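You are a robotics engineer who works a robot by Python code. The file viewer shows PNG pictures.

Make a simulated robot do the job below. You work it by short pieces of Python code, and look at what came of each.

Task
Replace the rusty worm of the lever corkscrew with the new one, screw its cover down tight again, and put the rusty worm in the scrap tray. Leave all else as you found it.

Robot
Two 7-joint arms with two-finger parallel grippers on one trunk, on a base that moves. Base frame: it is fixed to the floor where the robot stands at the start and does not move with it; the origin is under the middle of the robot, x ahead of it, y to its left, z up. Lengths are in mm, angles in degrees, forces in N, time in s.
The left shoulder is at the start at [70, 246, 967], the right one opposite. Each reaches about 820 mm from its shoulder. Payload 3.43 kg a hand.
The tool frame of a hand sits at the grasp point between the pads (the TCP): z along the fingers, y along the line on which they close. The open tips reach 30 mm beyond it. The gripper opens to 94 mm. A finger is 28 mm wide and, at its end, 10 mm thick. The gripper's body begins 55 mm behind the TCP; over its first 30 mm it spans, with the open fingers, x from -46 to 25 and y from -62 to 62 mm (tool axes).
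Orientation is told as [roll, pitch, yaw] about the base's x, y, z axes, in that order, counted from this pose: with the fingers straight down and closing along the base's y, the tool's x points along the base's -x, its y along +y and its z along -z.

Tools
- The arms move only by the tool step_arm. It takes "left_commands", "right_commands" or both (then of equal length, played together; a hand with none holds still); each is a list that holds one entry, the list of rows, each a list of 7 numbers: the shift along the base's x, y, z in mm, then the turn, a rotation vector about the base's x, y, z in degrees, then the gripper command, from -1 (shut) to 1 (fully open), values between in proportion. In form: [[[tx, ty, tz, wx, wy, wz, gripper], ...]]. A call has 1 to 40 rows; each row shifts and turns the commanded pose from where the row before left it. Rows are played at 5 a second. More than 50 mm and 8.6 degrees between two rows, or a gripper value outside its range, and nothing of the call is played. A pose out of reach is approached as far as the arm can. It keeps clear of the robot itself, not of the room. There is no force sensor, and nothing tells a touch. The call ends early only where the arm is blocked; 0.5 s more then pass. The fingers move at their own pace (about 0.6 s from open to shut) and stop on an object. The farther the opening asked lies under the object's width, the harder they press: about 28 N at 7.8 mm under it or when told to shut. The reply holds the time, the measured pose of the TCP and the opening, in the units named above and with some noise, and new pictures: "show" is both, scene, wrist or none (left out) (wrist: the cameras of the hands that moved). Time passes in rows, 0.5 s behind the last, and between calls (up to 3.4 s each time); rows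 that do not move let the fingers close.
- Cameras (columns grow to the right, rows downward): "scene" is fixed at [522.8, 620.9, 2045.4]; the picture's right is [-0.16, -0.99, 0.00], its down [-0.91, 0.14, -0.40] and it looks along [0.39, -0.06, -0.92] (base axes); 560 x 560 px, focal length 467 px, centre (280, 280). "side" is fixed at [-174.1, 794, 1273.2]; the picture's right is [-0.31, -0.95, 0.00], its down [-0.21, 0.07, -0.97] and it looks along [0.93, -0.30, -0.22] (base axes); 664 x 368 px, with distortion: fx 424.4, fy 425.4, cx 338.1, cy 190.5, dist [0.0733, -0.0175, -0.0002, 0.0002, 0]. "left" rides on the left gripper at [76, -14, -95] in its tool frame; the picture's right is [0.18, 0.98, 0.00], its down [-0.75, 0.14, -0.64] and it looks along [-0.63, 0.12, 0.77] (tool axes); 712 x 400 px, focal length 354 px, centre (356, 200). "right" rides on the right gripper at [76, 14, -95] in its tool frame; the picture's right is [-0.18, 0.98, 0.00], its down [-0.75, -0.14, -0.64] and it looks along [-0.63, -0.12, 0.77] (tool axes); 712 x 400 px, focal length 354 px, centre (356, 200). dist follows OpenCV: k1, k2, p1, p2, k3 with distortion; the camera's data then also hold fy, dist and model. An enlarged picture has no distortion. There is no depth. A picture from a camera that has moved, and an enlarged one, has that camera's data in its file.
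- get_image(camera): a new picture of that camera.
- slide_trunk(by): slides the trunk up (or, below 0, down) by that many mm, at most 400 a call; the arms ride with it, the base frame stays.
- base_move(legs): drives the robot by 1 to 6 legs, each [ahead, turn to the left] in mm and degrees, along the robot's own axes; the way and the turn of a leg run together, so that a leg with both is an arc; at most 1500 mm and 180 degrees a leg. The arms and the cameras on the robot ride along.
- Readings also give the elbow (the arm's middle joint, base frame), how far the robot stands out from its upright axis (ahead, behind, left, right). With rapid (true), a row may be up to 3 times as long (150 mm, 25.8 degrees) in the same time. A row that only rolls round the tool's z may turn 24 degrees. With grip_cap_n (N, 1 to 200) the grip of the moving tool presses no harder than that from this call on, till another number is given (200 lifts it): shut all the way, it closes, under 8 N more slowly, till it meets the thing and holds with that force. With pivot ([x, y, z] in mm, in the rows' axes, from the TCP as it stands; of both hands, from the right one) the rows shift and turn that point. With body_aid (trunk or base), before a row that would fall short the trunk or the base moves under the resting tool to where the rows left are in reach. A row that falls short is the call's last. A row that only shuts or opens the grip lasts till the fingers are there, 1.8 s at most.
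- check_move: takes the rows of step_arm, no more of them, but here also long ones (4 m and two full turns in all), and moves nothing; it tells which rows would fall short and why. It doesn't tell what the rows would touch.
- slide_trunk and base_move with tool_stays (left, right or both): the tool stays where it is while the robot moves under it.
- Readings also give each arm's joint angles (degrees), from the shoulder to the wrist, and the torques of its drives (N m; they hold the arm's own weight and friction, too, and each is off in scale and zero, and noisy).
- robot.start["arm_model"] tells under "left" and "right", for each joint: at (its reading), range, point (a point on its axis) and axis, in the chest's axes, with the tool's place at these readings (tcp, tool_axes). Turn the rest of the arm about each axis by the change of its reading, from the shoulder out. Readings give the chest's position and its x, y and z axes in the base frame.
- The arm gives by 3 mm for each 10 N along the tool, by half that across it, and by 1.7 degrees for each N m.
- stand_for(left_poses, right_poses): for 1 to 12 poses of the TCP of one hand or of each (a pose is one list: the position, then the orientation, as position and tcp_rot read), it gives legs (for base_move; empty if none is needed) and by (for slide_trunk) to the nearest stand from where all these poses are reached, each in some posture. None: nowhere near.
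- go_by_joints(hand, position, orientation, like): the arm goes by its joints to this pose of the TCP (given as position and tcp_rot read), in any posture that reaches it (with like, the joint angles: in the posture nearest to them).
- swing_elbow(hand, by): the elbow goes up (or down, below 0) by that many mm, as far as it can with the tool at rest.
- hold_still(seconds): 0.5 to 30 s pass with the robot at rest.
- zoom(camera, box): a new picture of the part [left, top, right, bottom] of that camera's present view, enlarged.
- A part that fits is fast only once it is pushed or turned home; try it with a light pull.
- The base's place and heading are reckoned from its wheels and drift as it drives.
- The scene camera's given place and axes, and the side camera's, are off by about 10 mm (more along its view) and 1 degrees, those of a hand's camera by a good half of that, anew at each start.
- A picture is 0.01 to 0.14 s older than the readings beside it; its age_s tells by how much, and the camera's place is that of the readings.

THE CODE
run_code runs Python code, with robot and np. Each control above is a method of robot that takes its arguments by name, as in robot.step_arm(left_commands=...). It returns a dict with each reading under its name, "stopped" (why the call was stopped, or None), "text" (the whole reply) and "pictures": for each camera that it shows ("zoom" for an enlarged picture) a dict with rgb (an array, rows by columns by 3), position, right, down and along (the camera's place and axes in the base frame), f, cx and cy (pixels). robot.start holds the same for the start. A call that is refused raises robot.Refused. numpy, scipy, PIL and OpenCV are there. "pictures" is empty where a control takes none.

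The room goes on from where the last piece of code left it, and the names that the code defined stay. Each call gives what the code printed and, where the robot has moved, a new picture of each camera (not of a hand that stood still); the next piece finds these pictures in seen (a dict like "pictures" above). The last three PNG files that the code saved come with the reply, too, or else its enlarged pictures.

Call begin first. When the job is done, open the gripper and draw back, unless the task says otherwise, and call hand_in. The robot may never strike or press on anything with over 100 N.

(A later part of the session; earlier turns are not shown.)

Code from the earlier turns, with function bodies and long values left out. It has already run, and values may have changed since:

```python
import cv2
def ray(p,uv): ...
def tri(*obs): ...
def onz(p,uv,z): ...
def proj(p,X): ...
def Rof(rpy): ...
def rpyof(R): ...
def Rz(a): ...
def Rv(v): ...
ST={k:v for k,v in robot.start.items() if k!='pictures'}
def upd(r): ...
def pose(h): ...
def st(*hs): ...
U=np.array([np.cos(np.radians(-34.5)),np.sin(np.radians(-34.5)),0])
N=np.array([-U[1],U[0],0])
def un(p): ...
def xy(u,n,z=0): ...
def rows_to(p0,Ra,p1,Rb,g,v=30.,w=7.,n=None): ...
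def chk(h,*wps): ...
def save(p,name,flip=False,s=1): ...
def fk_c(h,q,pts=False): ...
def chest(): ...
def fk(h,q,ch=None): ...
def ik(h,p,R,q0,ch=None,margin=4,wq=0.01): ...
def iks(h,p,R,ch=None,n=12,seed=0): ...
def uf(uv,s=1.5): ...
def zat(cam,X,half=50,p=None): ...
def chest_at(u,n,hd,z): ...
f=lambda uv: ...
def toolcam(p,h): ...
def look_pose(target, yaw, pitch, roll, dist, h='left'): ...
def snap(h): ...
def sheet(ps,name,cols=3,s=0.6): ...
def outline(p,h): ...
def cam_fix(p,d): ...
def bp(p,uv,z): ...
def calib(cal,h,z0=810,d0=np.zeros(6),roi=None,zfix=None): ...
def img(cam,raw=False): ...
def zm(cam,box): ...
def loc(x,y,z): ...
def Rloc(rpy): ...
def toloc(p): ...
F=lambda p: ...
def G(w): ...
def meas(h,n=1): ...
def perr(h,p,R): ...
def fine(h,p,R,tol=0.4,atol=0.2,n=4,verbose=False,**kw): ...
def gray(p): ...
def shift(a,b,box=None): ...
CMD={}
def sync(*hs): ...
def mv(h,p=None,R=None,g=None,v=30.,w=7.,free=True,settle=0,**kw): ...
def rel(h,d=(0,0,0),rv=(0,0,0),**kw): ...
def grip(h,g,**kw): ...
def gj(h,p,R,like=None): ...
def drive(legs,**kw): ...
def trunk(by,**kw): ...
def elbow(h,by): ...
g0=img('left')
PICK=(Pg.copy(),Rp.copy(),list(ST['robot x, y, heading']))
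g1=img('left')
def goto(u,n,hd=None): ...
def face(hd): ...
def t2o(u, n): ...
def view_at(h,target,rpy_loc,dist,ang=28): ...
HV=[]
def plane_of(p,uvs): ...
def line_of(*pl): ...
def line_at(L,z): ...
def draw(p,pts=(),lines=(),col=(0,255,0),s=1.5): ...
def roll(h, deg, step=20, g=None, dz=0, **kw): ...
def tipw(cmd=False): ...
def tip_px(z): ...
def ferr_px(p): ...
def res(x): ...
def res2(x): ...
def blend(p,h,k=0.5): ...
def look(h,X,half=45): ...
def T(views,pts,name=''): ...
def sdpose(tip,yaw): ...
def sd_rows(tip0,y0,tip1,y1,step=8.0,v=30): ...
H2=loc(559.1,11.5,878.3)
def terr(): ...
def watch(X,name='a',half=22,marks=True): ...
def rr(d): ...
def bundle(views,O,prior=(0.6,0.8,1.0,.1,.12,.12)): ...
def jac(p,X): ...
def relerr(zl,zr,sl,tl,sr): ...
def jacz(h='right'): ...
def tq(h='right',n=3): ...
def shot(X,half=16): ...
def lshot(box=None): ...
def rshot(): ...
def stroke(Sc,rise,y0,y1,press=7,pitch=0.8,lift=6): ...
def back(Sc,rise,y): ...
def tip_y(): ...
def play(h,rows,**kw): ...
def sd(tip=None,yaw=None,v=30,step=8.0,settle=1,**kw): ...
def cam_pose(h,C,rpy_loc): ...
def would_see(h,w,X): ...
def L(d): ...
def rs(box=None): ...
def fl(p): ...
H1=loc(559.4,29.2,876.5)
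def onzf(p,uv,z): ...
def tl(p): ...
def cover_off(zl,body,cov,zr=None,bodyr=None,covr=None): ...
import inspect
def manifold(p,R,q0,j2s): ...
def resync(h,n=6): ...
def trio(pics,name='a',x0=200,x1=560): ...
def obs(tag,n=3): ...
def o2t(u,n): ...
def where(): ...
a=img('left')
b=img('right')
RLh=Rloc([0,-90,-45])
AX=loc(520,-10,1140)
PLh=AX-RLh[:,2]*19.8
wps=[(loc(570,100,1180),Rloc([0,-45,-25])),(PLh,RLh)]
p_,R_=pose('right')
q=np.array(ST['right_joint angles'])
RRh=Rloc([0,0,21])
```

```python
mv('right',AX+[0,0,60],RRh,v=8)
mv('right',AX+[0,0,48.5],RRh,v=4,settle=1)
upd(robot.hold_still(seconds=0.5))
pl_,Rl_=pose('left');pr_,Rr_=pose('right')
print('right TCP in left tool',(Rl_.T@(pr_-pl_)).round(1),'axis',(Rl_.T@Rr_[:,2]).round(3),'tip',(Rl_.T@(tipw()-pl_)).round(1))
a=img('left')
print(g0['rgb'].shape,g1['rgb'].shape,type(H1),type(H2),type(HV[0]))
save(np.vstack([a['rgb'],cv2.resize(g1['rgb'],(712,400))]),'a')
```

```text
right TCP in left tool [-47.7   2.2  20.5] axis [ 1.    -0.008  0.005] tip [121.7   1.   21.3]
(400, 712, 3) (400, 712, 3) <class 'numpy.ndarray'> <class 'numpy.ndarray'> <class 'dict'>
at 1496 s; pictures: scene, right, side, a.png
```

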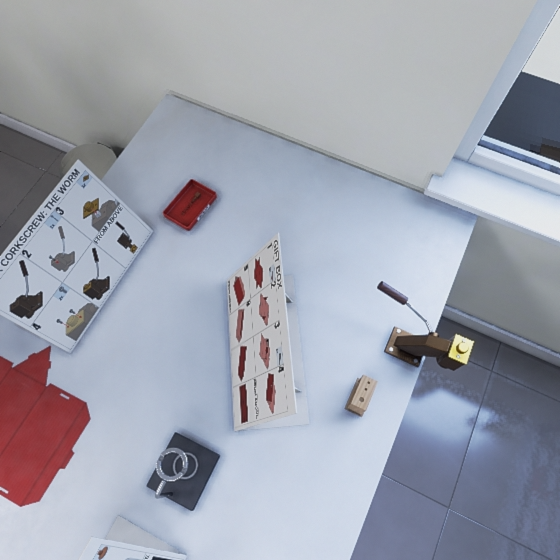

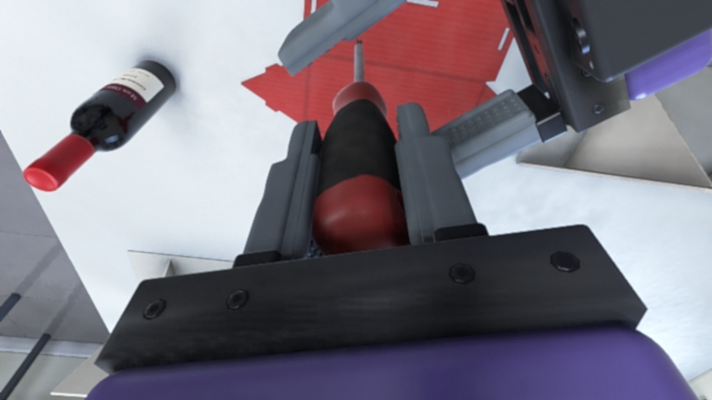

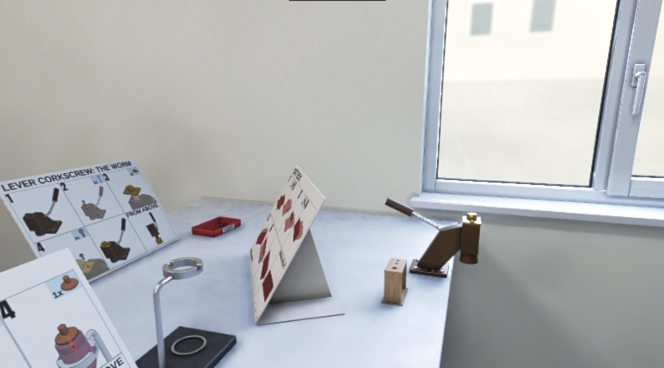

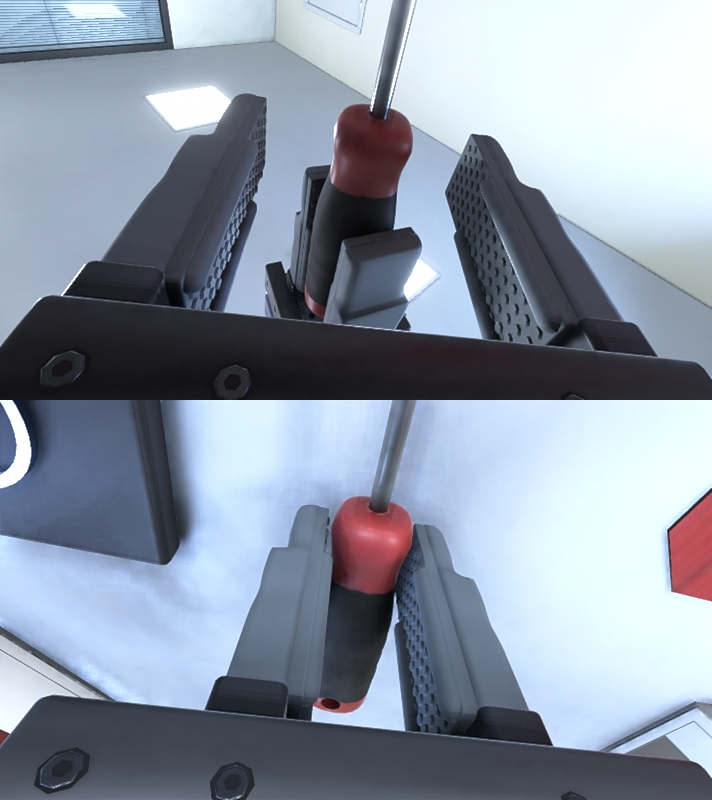

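```python
mv('right',CMD['right'][0]+RLh@np.array([0.5,-0.8,-2.2]),v=2,settle=1,free=False)
play('left',[[0,0,0,0,0,0,G(38)]],grip_cap_n=200)
print(grip('left',-1));upd(robot.hold_still(seconds=0.8));print(ST['left_opening'],ST['right_opening'])
print(perr('left',*CMD['left']),perr('right',*CMD['right']))
a=img('left')
save(np.vstack([a['rgb'],g1['rgb']]),'a')
```

```text
26.6
26.1 31.6
(array([-0.13,  1.1 ,  0.6 ]), array([-0.08,  0.01,  0.1 ])) (array([-1.8 , -1.17,  1.5 ]), array([0.27, 0.17, 0.  ]))
at 1499 s; pictures: scene, left, side, a.png
```

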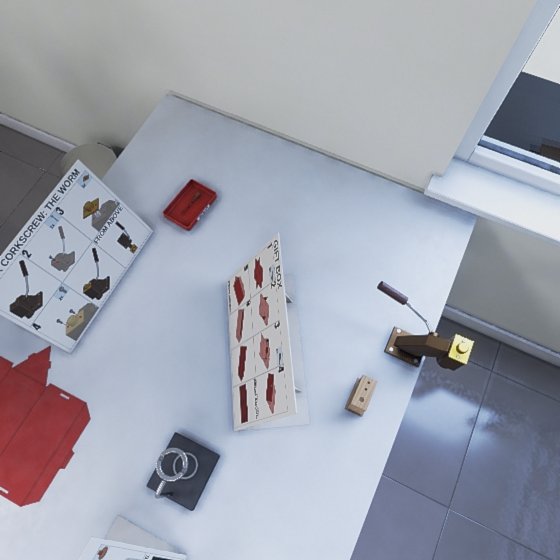

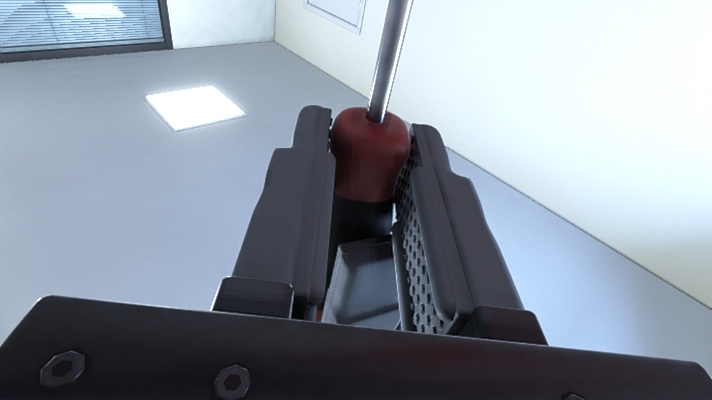

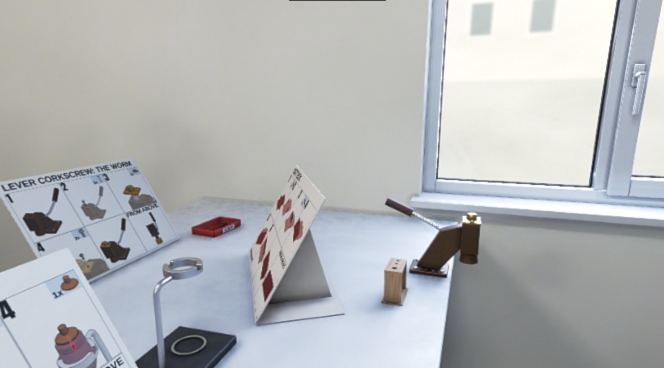

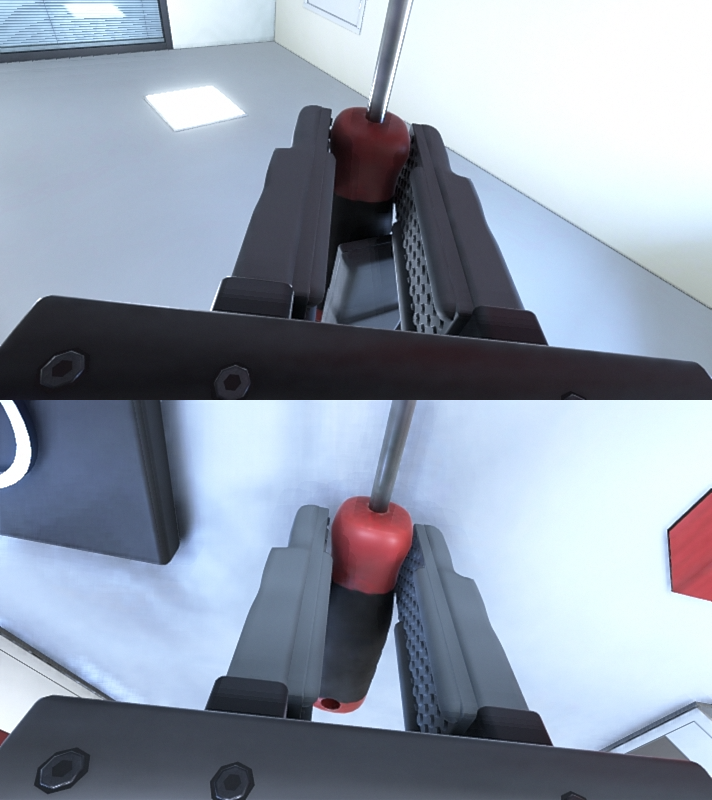

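```python
grip('left',G(36))
r=mv('right',CMD['right'][0]+[0,0,-3.0],v=1.5,settle=1,free=False)
print(r['stopped'])
print(grip('left',-1));upd(robot.hold_still(seconds=0.8));print(ST['left_opening'],ST['right_opening'])
pl_,Rl_=pose('left');pr_,Rr_=pose('right')
print('right TCP in left tool',(Rl_.T@(pr_-pl_)).round(1))
a=img('left')
save(np.vstack([a['rgb'],g1['rgb']]),'a')
```

```text
OFF right [-2.2  -1.27  2.5 ] [0.17 0.2  0.  ]
None
27.2
27.2 31.5
right TCP in left tool [-46.9   0.7  18.3]
at 1501 s; pictures: scene, right, left, side, a.png
```

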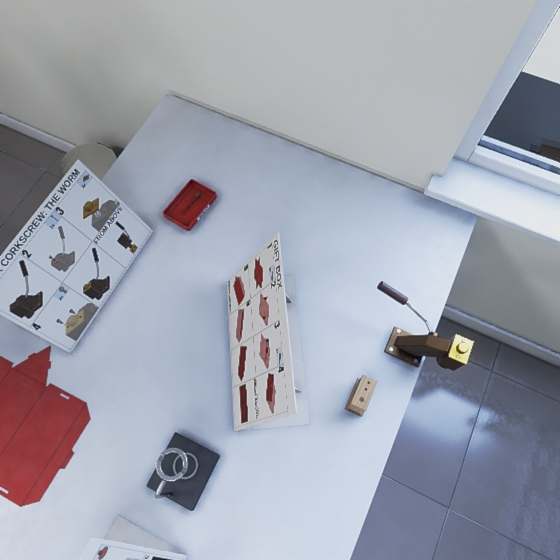

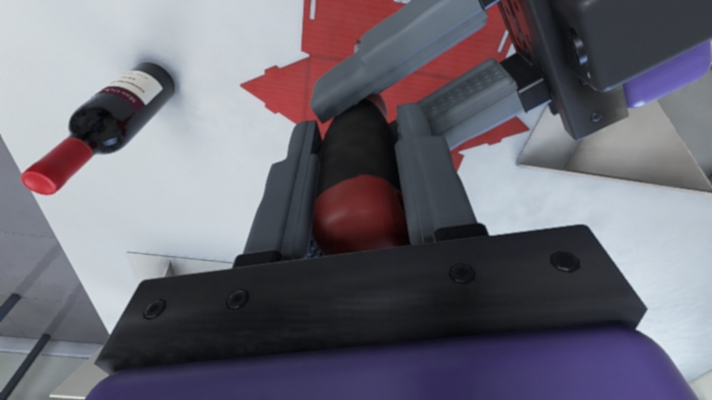

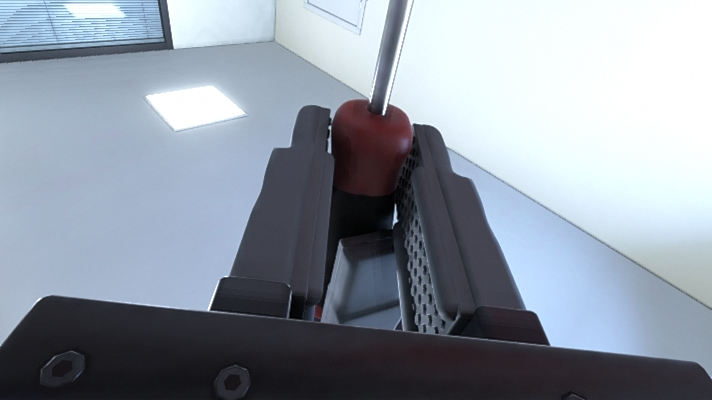

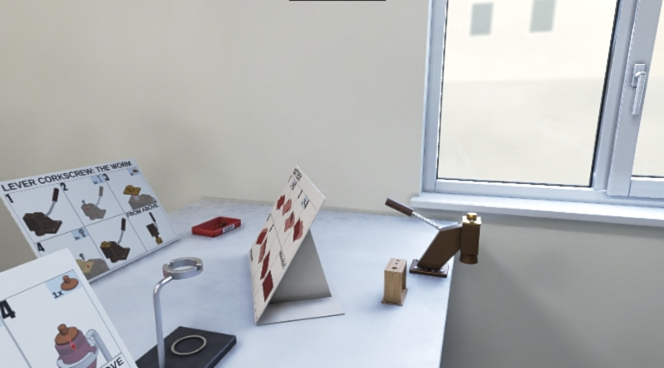

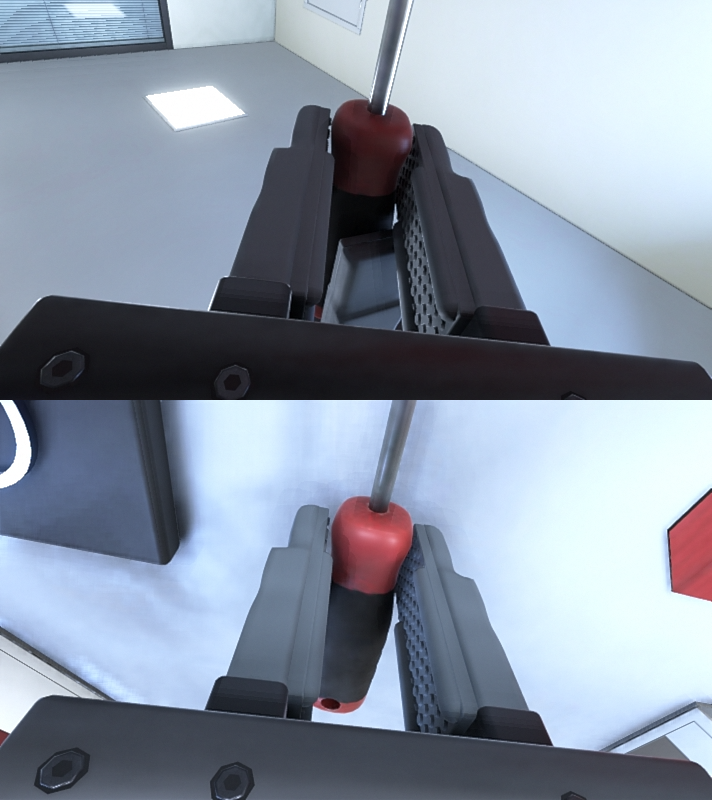

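```python
play('right',[[0,0,0,0,0,0,G(36)]]);upd(robot.hold_still(seconds=0.8));print(ST['left_opening'],ST['right_opening'])
a1=img('left')
play('right',[[0,0,0,0,0,0,G(60)]]);upd(robot.hold_still(seconds=0.5));print(ST['left_opening'],ST['right_opening'])
mv('right',CMD['right'][0]+[0,0,30],v=5,free=False)
mv('right',CMD['right'][0]+[0,0,65],v=12,free=False,settle=1)
print(ST['left_opening'],ST['right_joint angles'])
a=img('left')
save(np.vstack([a['rgb'],g1['rgb']]),'a')
```

```text
27.2 35.5
27.2 59.7
27.2 [142.3, -0.2, 51.0, 60.9, 8.7, -113.5, 59.1]
at 1507 s; pictures: scene, right, left, side, a.png
```

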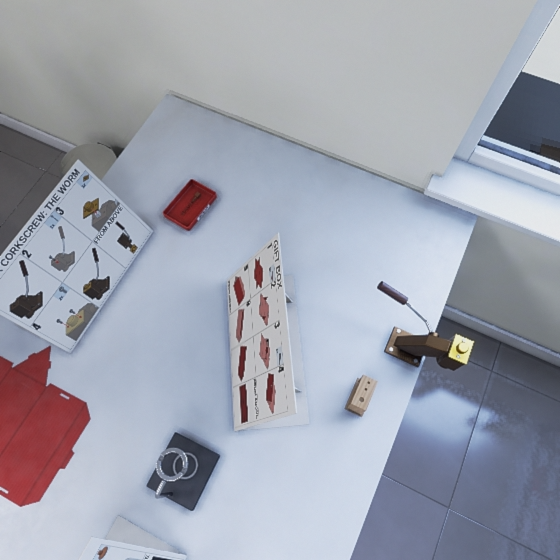

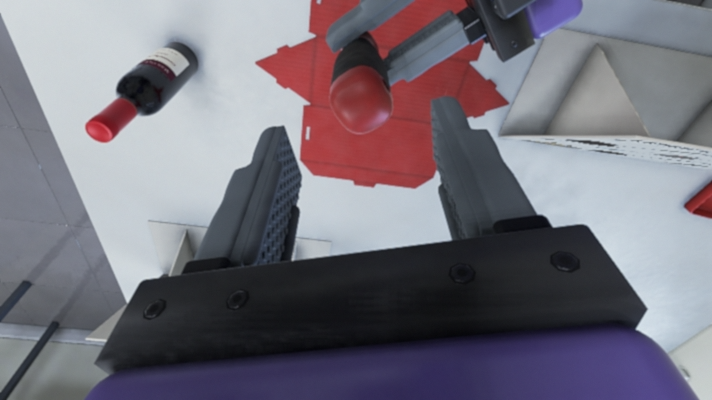

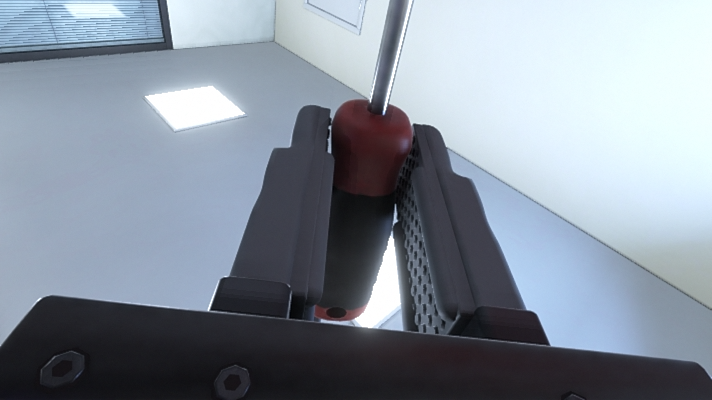

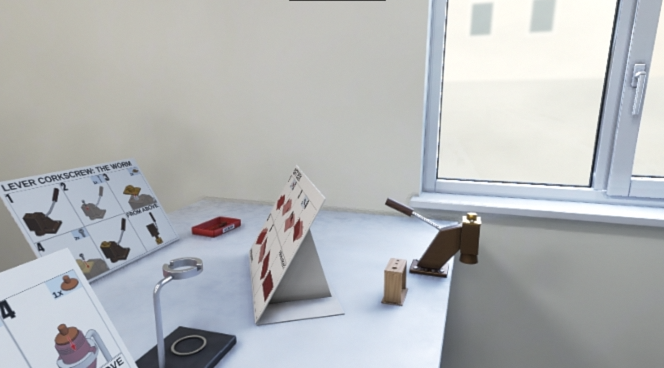

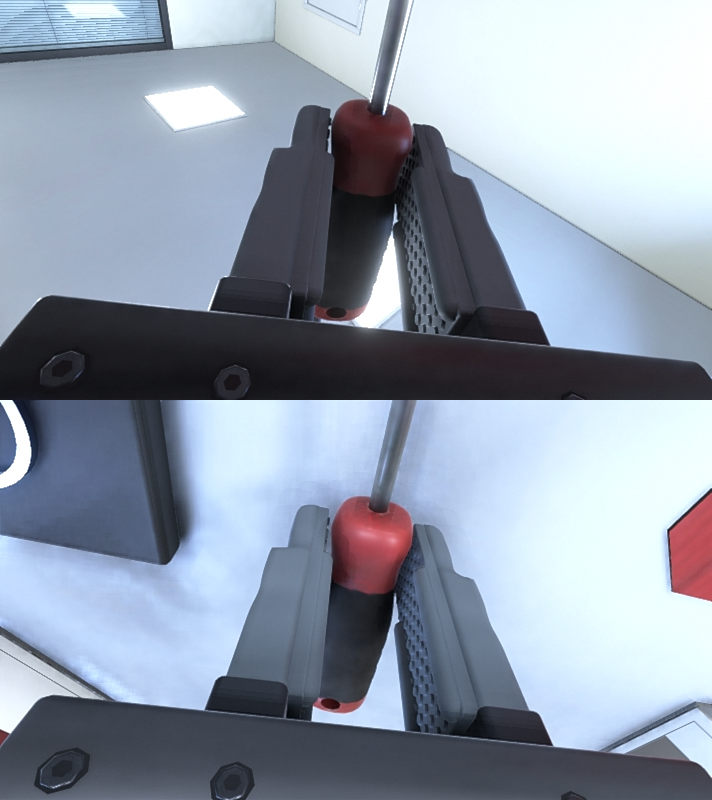

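```python
mv('right',loc(500,-200,1290),Rloc([0,0,0]),g=1,v=20,w=5)
print(ST['right_joint angles'],ST['stands out'])
wps=[(loc(560,90,1180),Rloc([0,-45,-25])),(loc(520,130,1220),Rloc([0,0,30])),(loc(520,130,1220),Rloc([0,0,85]))]
print(chk('left',*wps))
for w_ in wps: mv('left',*w_,v=20,w=5)
print(ST['left_joint angles'],ST['left_opening'],ST['stands out'])
save(g0,'a');save(g1,'b')
print(g0['position'],g1['position'])
a=img('left');b=img('right')
```

```text
[155.8, 25.0, 38.7, 82.7, 2.4, -111.7, 66.7] [555.0, 272.0, 309.0, 431.0]
every row is in reach
[161.0, -10.0, 8.4, 85.1, 33.0, -88.9, 120.6] 27.1 [575.0, 272.0, 309.0, 431.0]
[611.52061222 948.87284805 906.41303545] [612.6383154  949.81687943 937.00189573]
at 1519 s; pictures: scene, right, left, side, a.png, b.png
```

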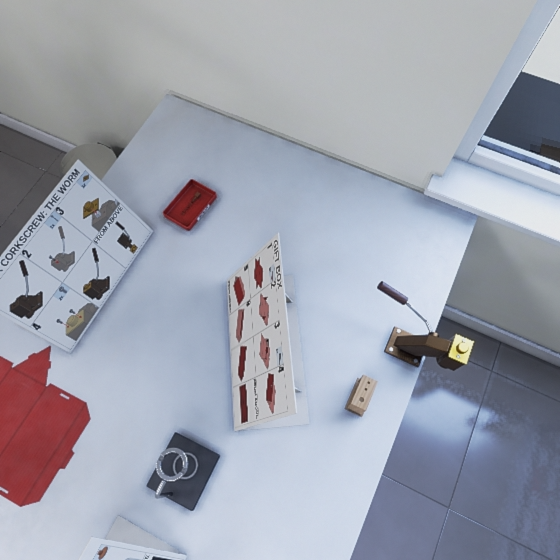

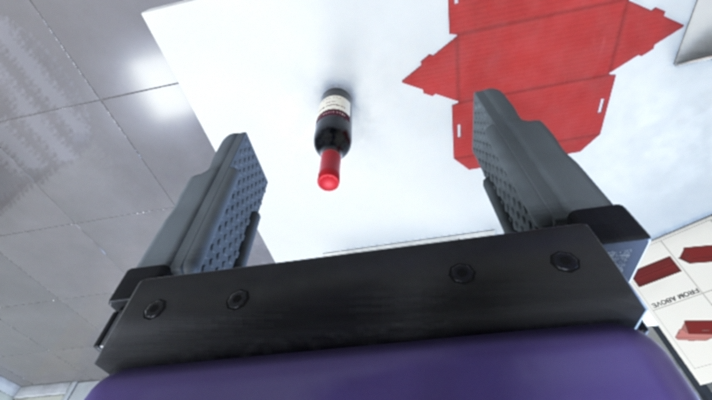

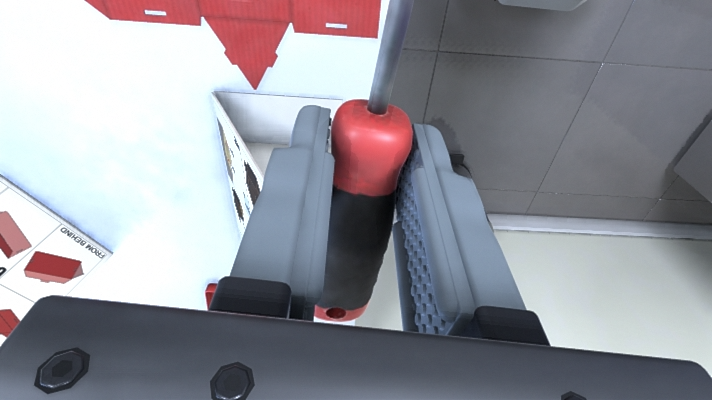

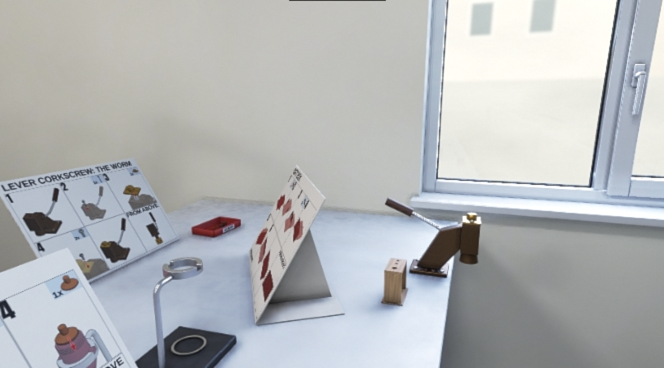

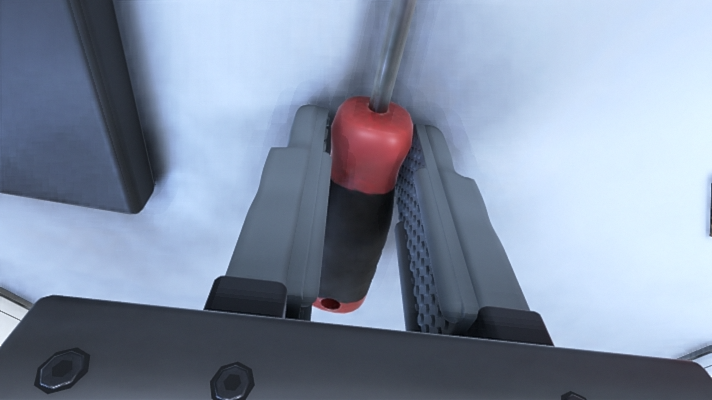

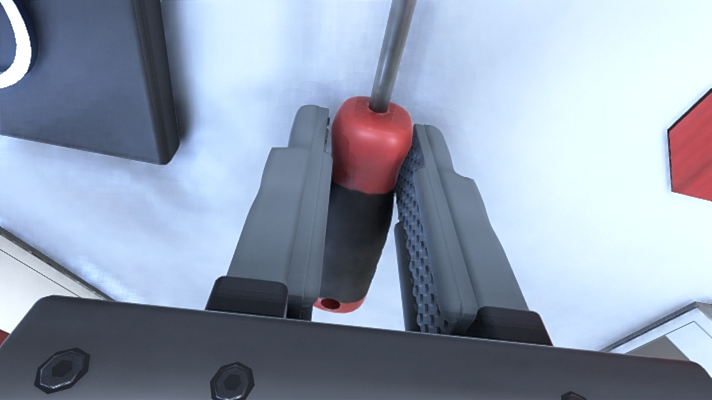

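```python
LM0={'ringbot':onz(g1,(178,146),801),'ringtop':onz(g1,(160,162),815),'red1':onz(g1,(668,129),801),'red2':onz(g1,(671,193),801)}
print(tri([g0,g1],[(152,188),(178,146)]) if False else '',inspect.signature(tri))
for k,p in LM0.items(): print(k,un(p),'rel grip (u,n)',np.array(un(p))-un(PICK[0]))
print(un(PICK[0]),un(np.array(PICK[2])))
for nm,uv,z in [('red',(454,158),801),('red',(468,169),801),('red',(598,135),801),('red',(580,151),801),('bottle',(329,181),1100),('corner',(141,12),800),('sheetfront',(675,64),800)]:
    p=onz(b,uv,z);print('R',nm,toloc(p))
for nm,uv,z in [('sheetfront',(213,93),800),('redtip',(255,90),800),('giftcorner',(113,254),800),('edge',(385,0),800)]:
    p=onz(a,uv,z);print('L',nm,toloc(p))
```

```text
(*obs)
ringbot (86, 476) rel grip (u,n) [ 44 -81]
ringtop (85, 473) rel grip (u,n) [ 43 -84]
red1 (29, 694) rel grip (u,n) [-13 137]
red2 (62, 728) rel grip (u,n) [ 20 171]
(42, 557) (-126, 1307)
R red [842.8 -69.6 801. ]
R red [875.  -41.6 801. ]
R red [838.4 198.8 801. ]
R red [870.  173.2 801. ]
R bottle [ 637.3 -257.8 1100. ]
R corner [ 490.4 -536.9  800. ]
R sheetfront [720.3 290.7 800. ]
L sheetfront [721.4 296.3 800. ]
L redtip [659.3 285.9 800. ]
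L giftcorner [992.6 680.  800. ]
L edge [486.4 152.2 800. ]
at 1519 s; pictures: none, as the robot has not moved
```

```python
TGT=loc(1003,187,833.2);hd0=ST['robot x, y, heading'][2]
mv('left',loc(520,200,1230),Rloc([0,0,85]),v=15)
drive([[250,0]]);where()
drive([[0,-27]]);where()
print(toloc(TGT),ST['left_joint angles'],toloc(ST['left_elbow']),ST['chest position'])
a=img('left');b=img('right')
```

```text
base [1011.3, 1573.1, -130.4] un (-58, 1281) hd rel u -95.9
true approx (-130, 1320) -91.9 27.1 93.5 [571.0, 272.0, 309.0, 430.0] None
base [1011.1, 1567.9, -157.3] un (-55, 1277) hd rel u -122.8
true approx (-126, 1316) -118.8 27.1 93.5 [572.0, 272.0, 309.0, 429.0] None
[580.1 503.1 833.2] [162.5, -4.2, 2.8, 87.2, 29.7, -89.6, 114.4] [ 184.9  221.6 1479.2] [1010.0, 1569.7, 1211.1]
at 1525 s; pictures: scene, right, left, side
```

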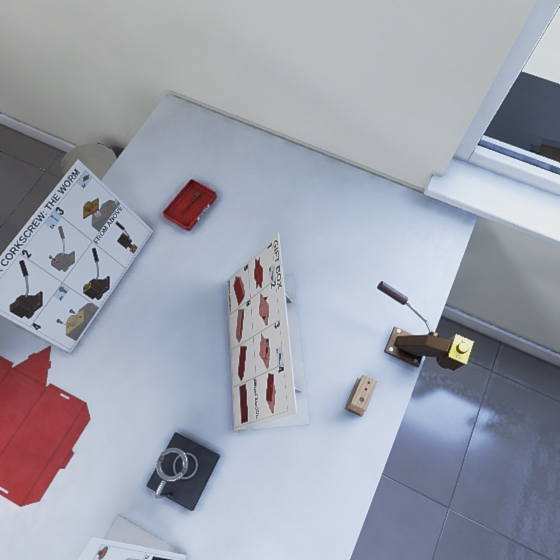

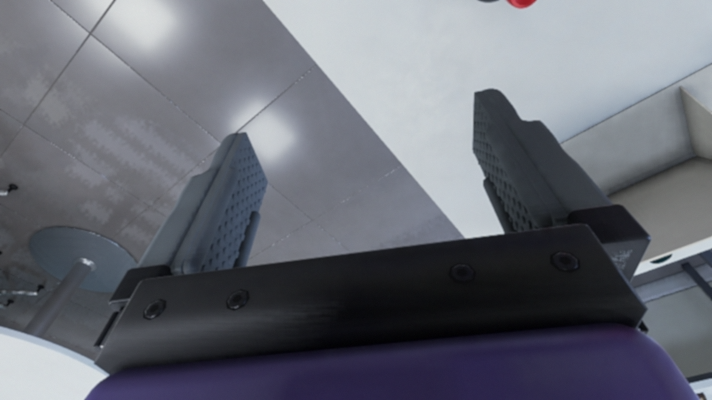

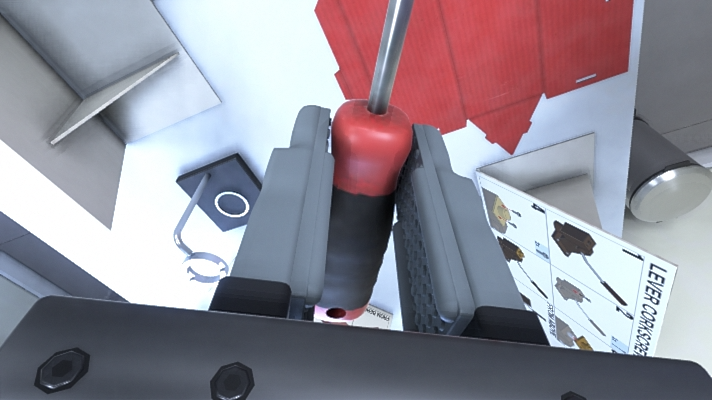

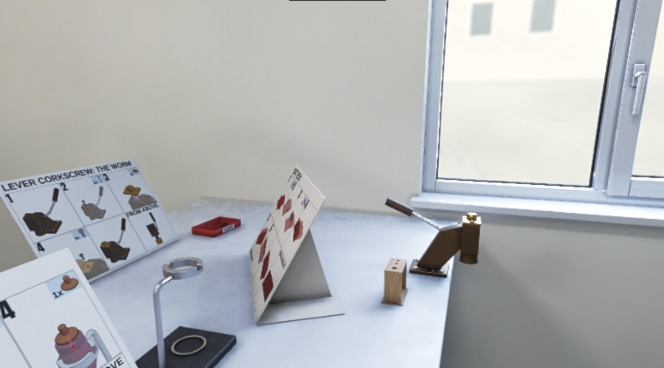

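```python
RP=Rz(ST['robot x, y, heading'][2])@Rz(153.1)@PICK[1]
NV=Rz(ST['robot x, y, heading'][2])@Rz(153.1)@N   # +n in present odometry
UV=Rz(ST['robot x, y, heading'][2])@Rz(153.1)@U
T_=TGT+NV*25
wps=[(np.r_[T_[:2],1150]+NV*40,RP),(np.r_[T_[:2],1010],RP),(np.r_[TGT[:2],833],RP)]
print(chk('left',*wps))
mv('left',*wps[0],v=20,w=5);print(ST['left_joint angles'],toloc(ST['left_elbow']))
mv('left',*wps[1],v=15,w=5);print(ST['left_joint angles'],toloc(ST['left_elbow']),ST['left_opening'])
resync('left',3)
a=img('left');save(a,'a',s=1.5)
```

```text
every row is in reach
[147.6, 10.6, -23.8, 78.0, 21.8, -81.2, 117.5] [ 243.   308.9 1435.9]
[127.0, 15.9, -20.6, 68.8, 20.5, -67.2, 111.9] [ 309.2  333.4 1357.2] 27.1
at 1532 s; pictures: scene, left, side, a.png
```

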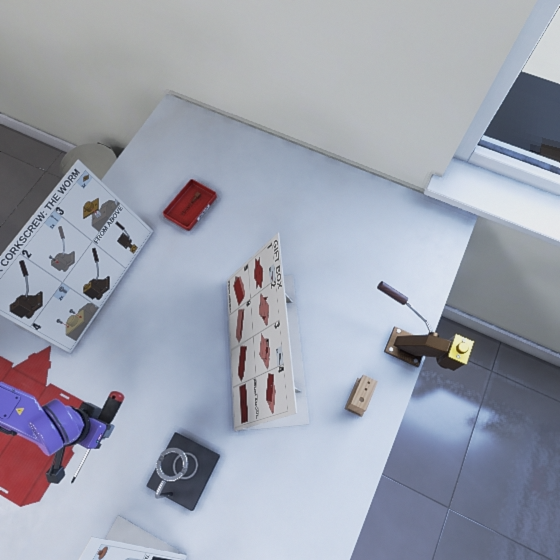

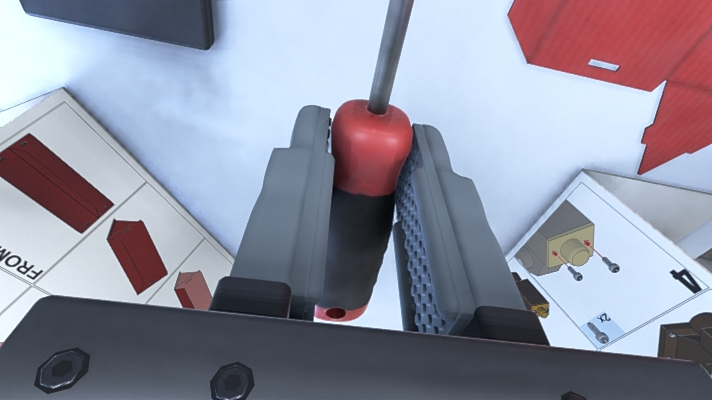

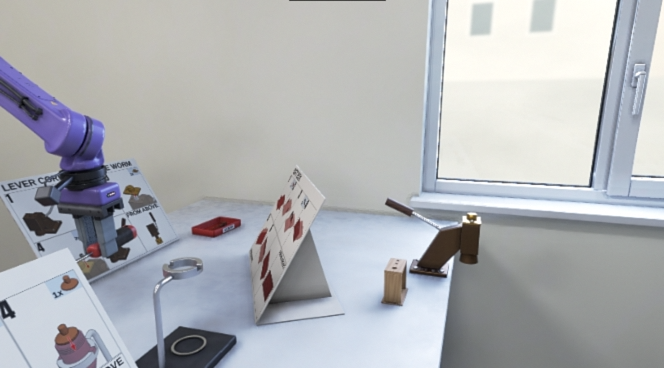

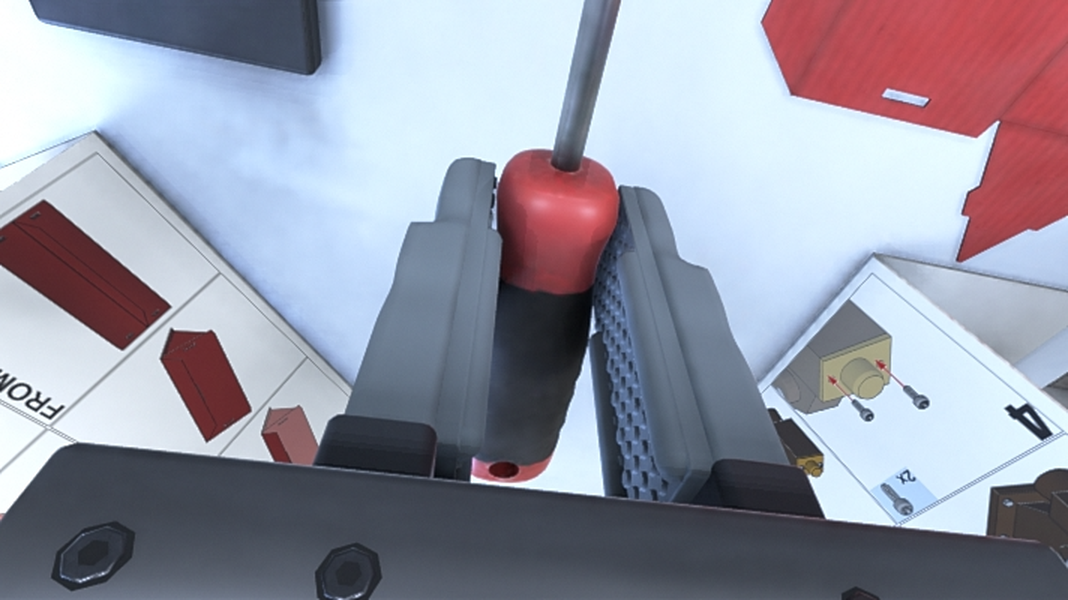

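```python
cur={'ringtop':onz(a,(206,49),815),'red1':onz(a,(508,15),801),'red2':onz(a,(527,63),801)}
A_=np.array([LM0[k][:2] for k in cur]);B_=np.array([cur[k][:2] for k in cur])
ca,cb=A_.mean(0),B_.mean(0);H=(A_-ca).T@(B_-cb);th=np.degrees(np.arctan2(H[0,1]-H[1,0],H[0,0]+H[1,1]))
Rm=Rz(th)[:2,:2];print(th,ST['robot x, y, heading'][2]+153.1,((A_-ca)@Rm.T+cb-B_).round(1))
TG=np.r_[Rm@(PICK[0][:2]-ca)+cb,833.2];RP2=Rz(th)@PICK[1]
print(toloc(TG),(TG-TGT).round(1))
mv('left',TG+NV*15+[0,0,110],RP2,v=12,w=3)
save(zm('side',[70,190,230,330]),'b')
print(ST['left_joint angles'],toloc(ST['left_elbow']))
```

```text
-1.520065563726776 -4.200000000000017 [[-0.5 -0.9]
 [-1.3  0.1]
 [ 1.8  0.8]]
[582.8 515.5 833.2] [  2.3 -12.4   0. ]
[114.7, 19.1, -18.5, 59.0, 21.9, -65.1, 112.4] [ 327.4  346.9 1299.7]
at 1534 s; pictures: scene, left, side, b.png
```

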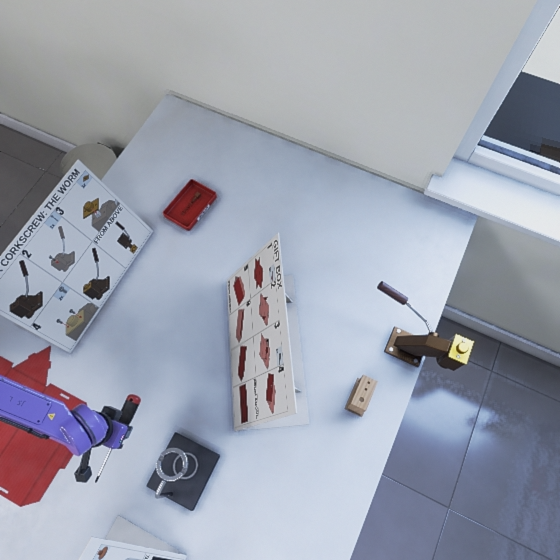

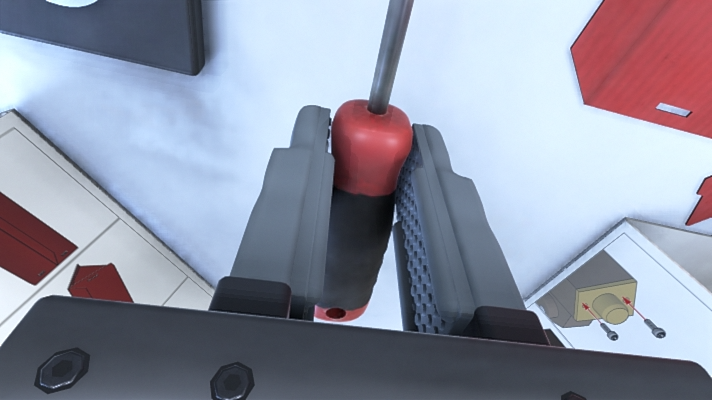

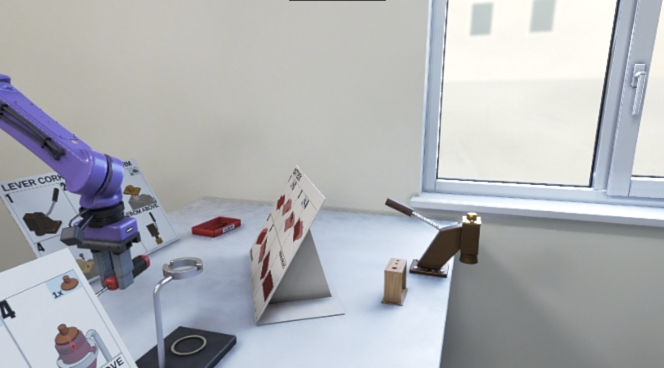

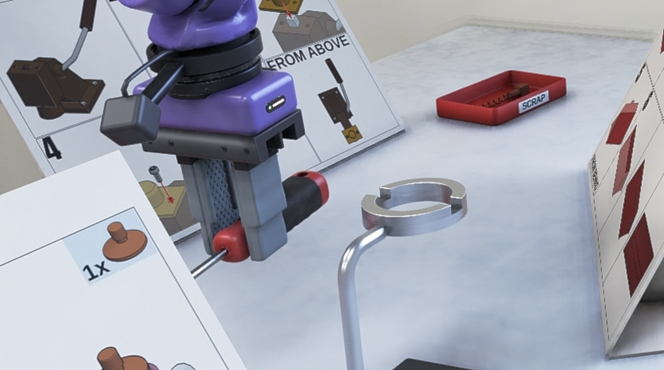

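```python
mv('left',TG+[0,0,30],RP2,v=10,settle=1)
upd(robot.hold_still(seconds=0.5))
a=img('left');print(perr('left',TG+[0,0,30],RP2),ST['left_opening'])
save(np.vstack([a['rgb'],g1['rgb']]),'a')
print(ST['left_joint angles'],toloc(ST['left_elbow']))
```

```text
(array([1.97, 0.96, 1.5 ]), array([-0.14, -0.02, -0.09])) 27.1
[98.1, 21.5, -14.1, 43.4, 24.1, -64.6, 112.4] [ 338.4  356.4 1222.5]
at 1537 s; pictures: scene, left, side, a.png
```

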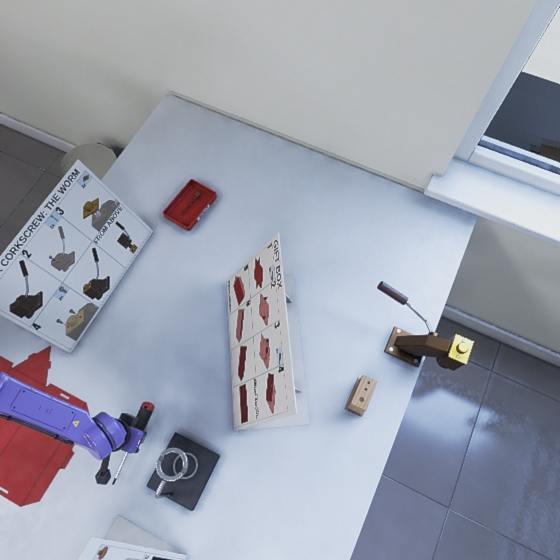

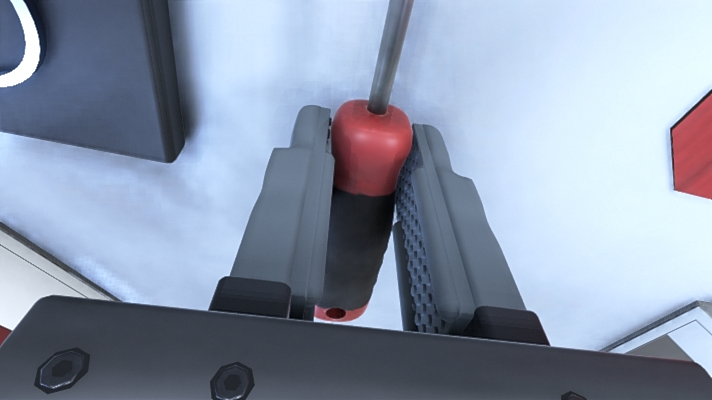

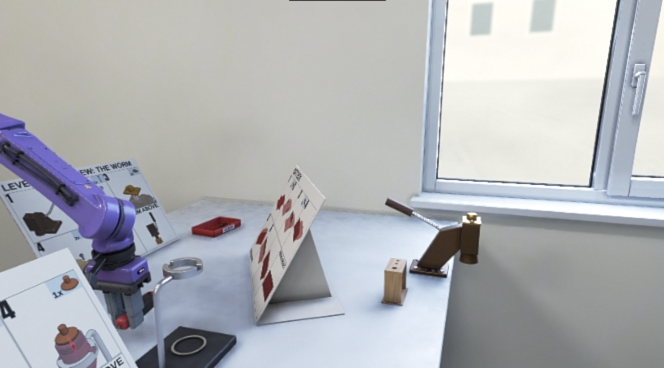

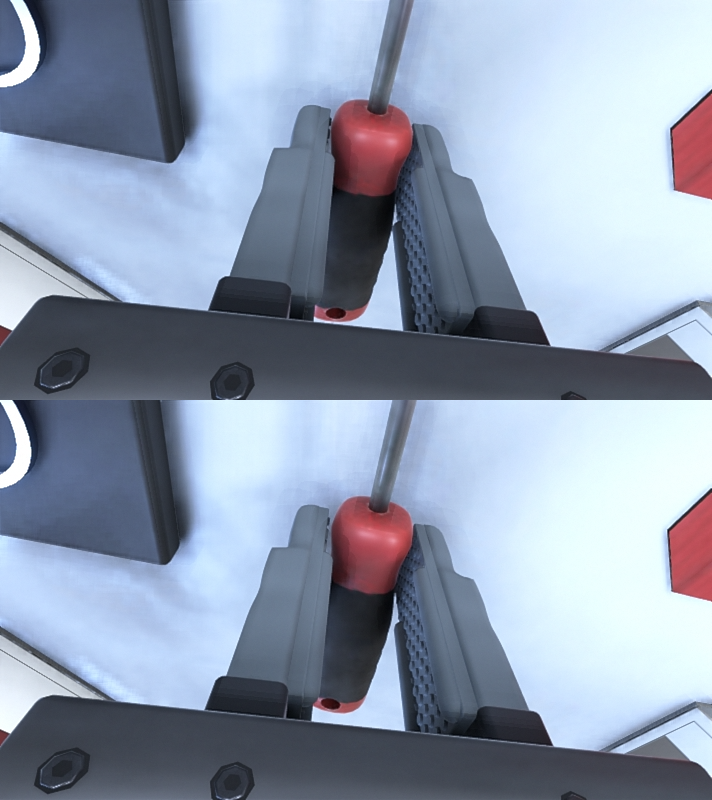

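```python
Rc_=Rv(RP2[:,1]*2.0)@RP2
if Rc_[2,0]<RP2[2,0]: Rc_=Rv(-RP2[:,1]*2.0)@RP2
print(Rc_[:,0].round(3))
resync('left',3)
for dz in (10,5,2,0,-1):
    mv('left',TG+[0,0,dz],Rc_,v=3,w=1,settle=1,free=False)
    t=tq('left',2);print(dz,perr('left',*CMD['left']),t.round(2),ST['left_opening'])
a=img('left')
save(np.vstack([a['rgb'],g0['rgb']]),'a')
```

```text
[-0.815  0.576 -0.063]
10 (array([ 0.1, -0.3, -0.5]), array([ 0.1 , -0.24, -0.08])) [18.1  -0.76 -0.74 -5.86 -0.02  0.05  0.07] 27.1
5 (array([-0.6, -0.8, -1. ]), array([ 0.18, -0.3 , -0.07])) [18.3   0.25 -0.86 -5.82 -0.04  0.05  0.11] 27.1
2 (array([-1.6, -1.3, -0.2]), array([ 0.18, -0.3 , -0.07])) [17.98  0.16 -0.76 -5.93 -0.04  0.08  0.08] 27.1
0 (array([-1.1, -0.2,  0. ]), array([ 0.08, -0.1 , -0.19])) [17.5  -0.08 -0.62 -5.48  0.08  0.02  0.03] 27.1
-1 (array([-1.1, -0.2,  0.9]), array([ 0.16, -0.16, -0.18])) [16.26  0.46 -0.66 -5.04  0.03  0.08  0.1 ] 27.1
at 1548 s; pictures: scene, left, side, a.png
```

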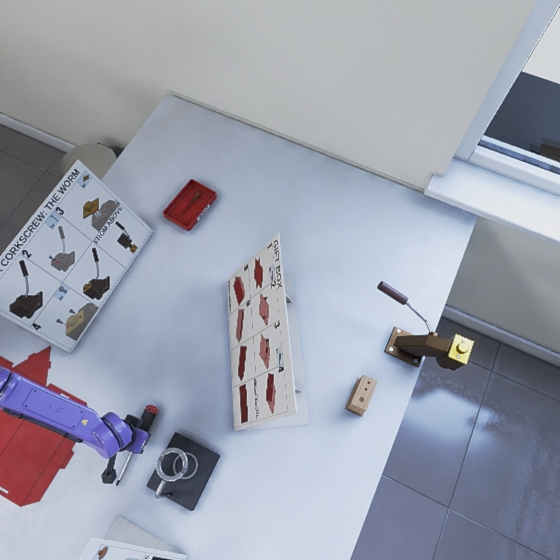

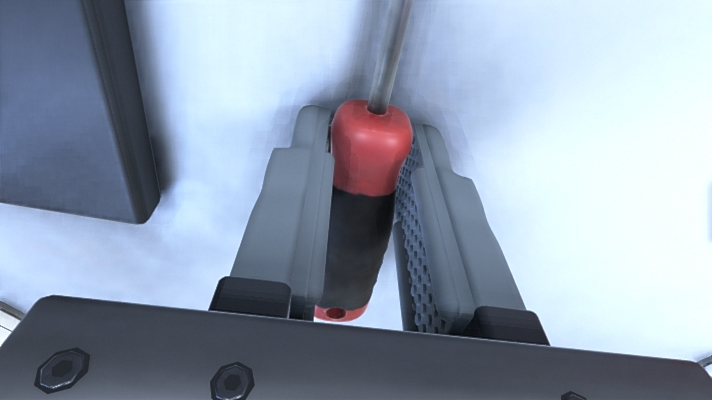

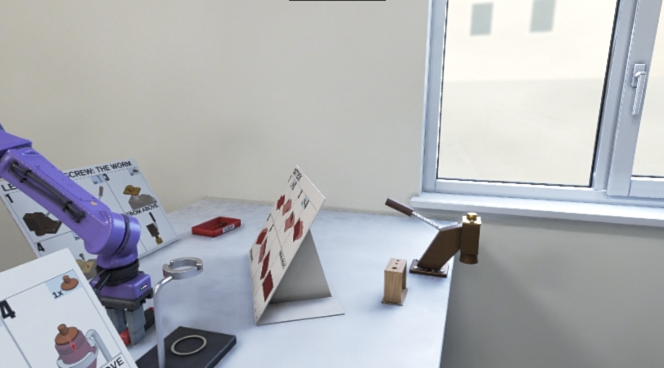

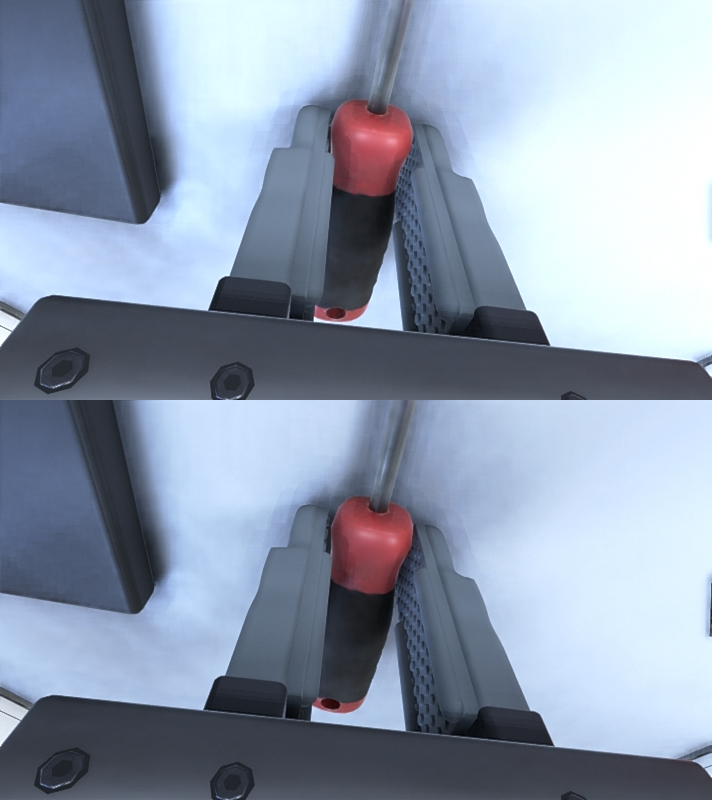

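```python
mv('left',TG+[0,0,-0.3],Rc_,v=1,free=False)
play('left',[[0,0,0,0,0,0,G(36)]]);upd(robot.hold_still(seconds=1.0));a1=img('left')
play('left',[[0,0,0,0,0,0,G(52)]]);upd(robot.hold_still(seconds=1.5));a2=img('left')
print(ST['left_opening'])
save(np.vstack([a1['rgb'],a2['rgb']]),'a')
```

```text
52.0
at 1552 s; pictures: scene, left, side, a.png
```

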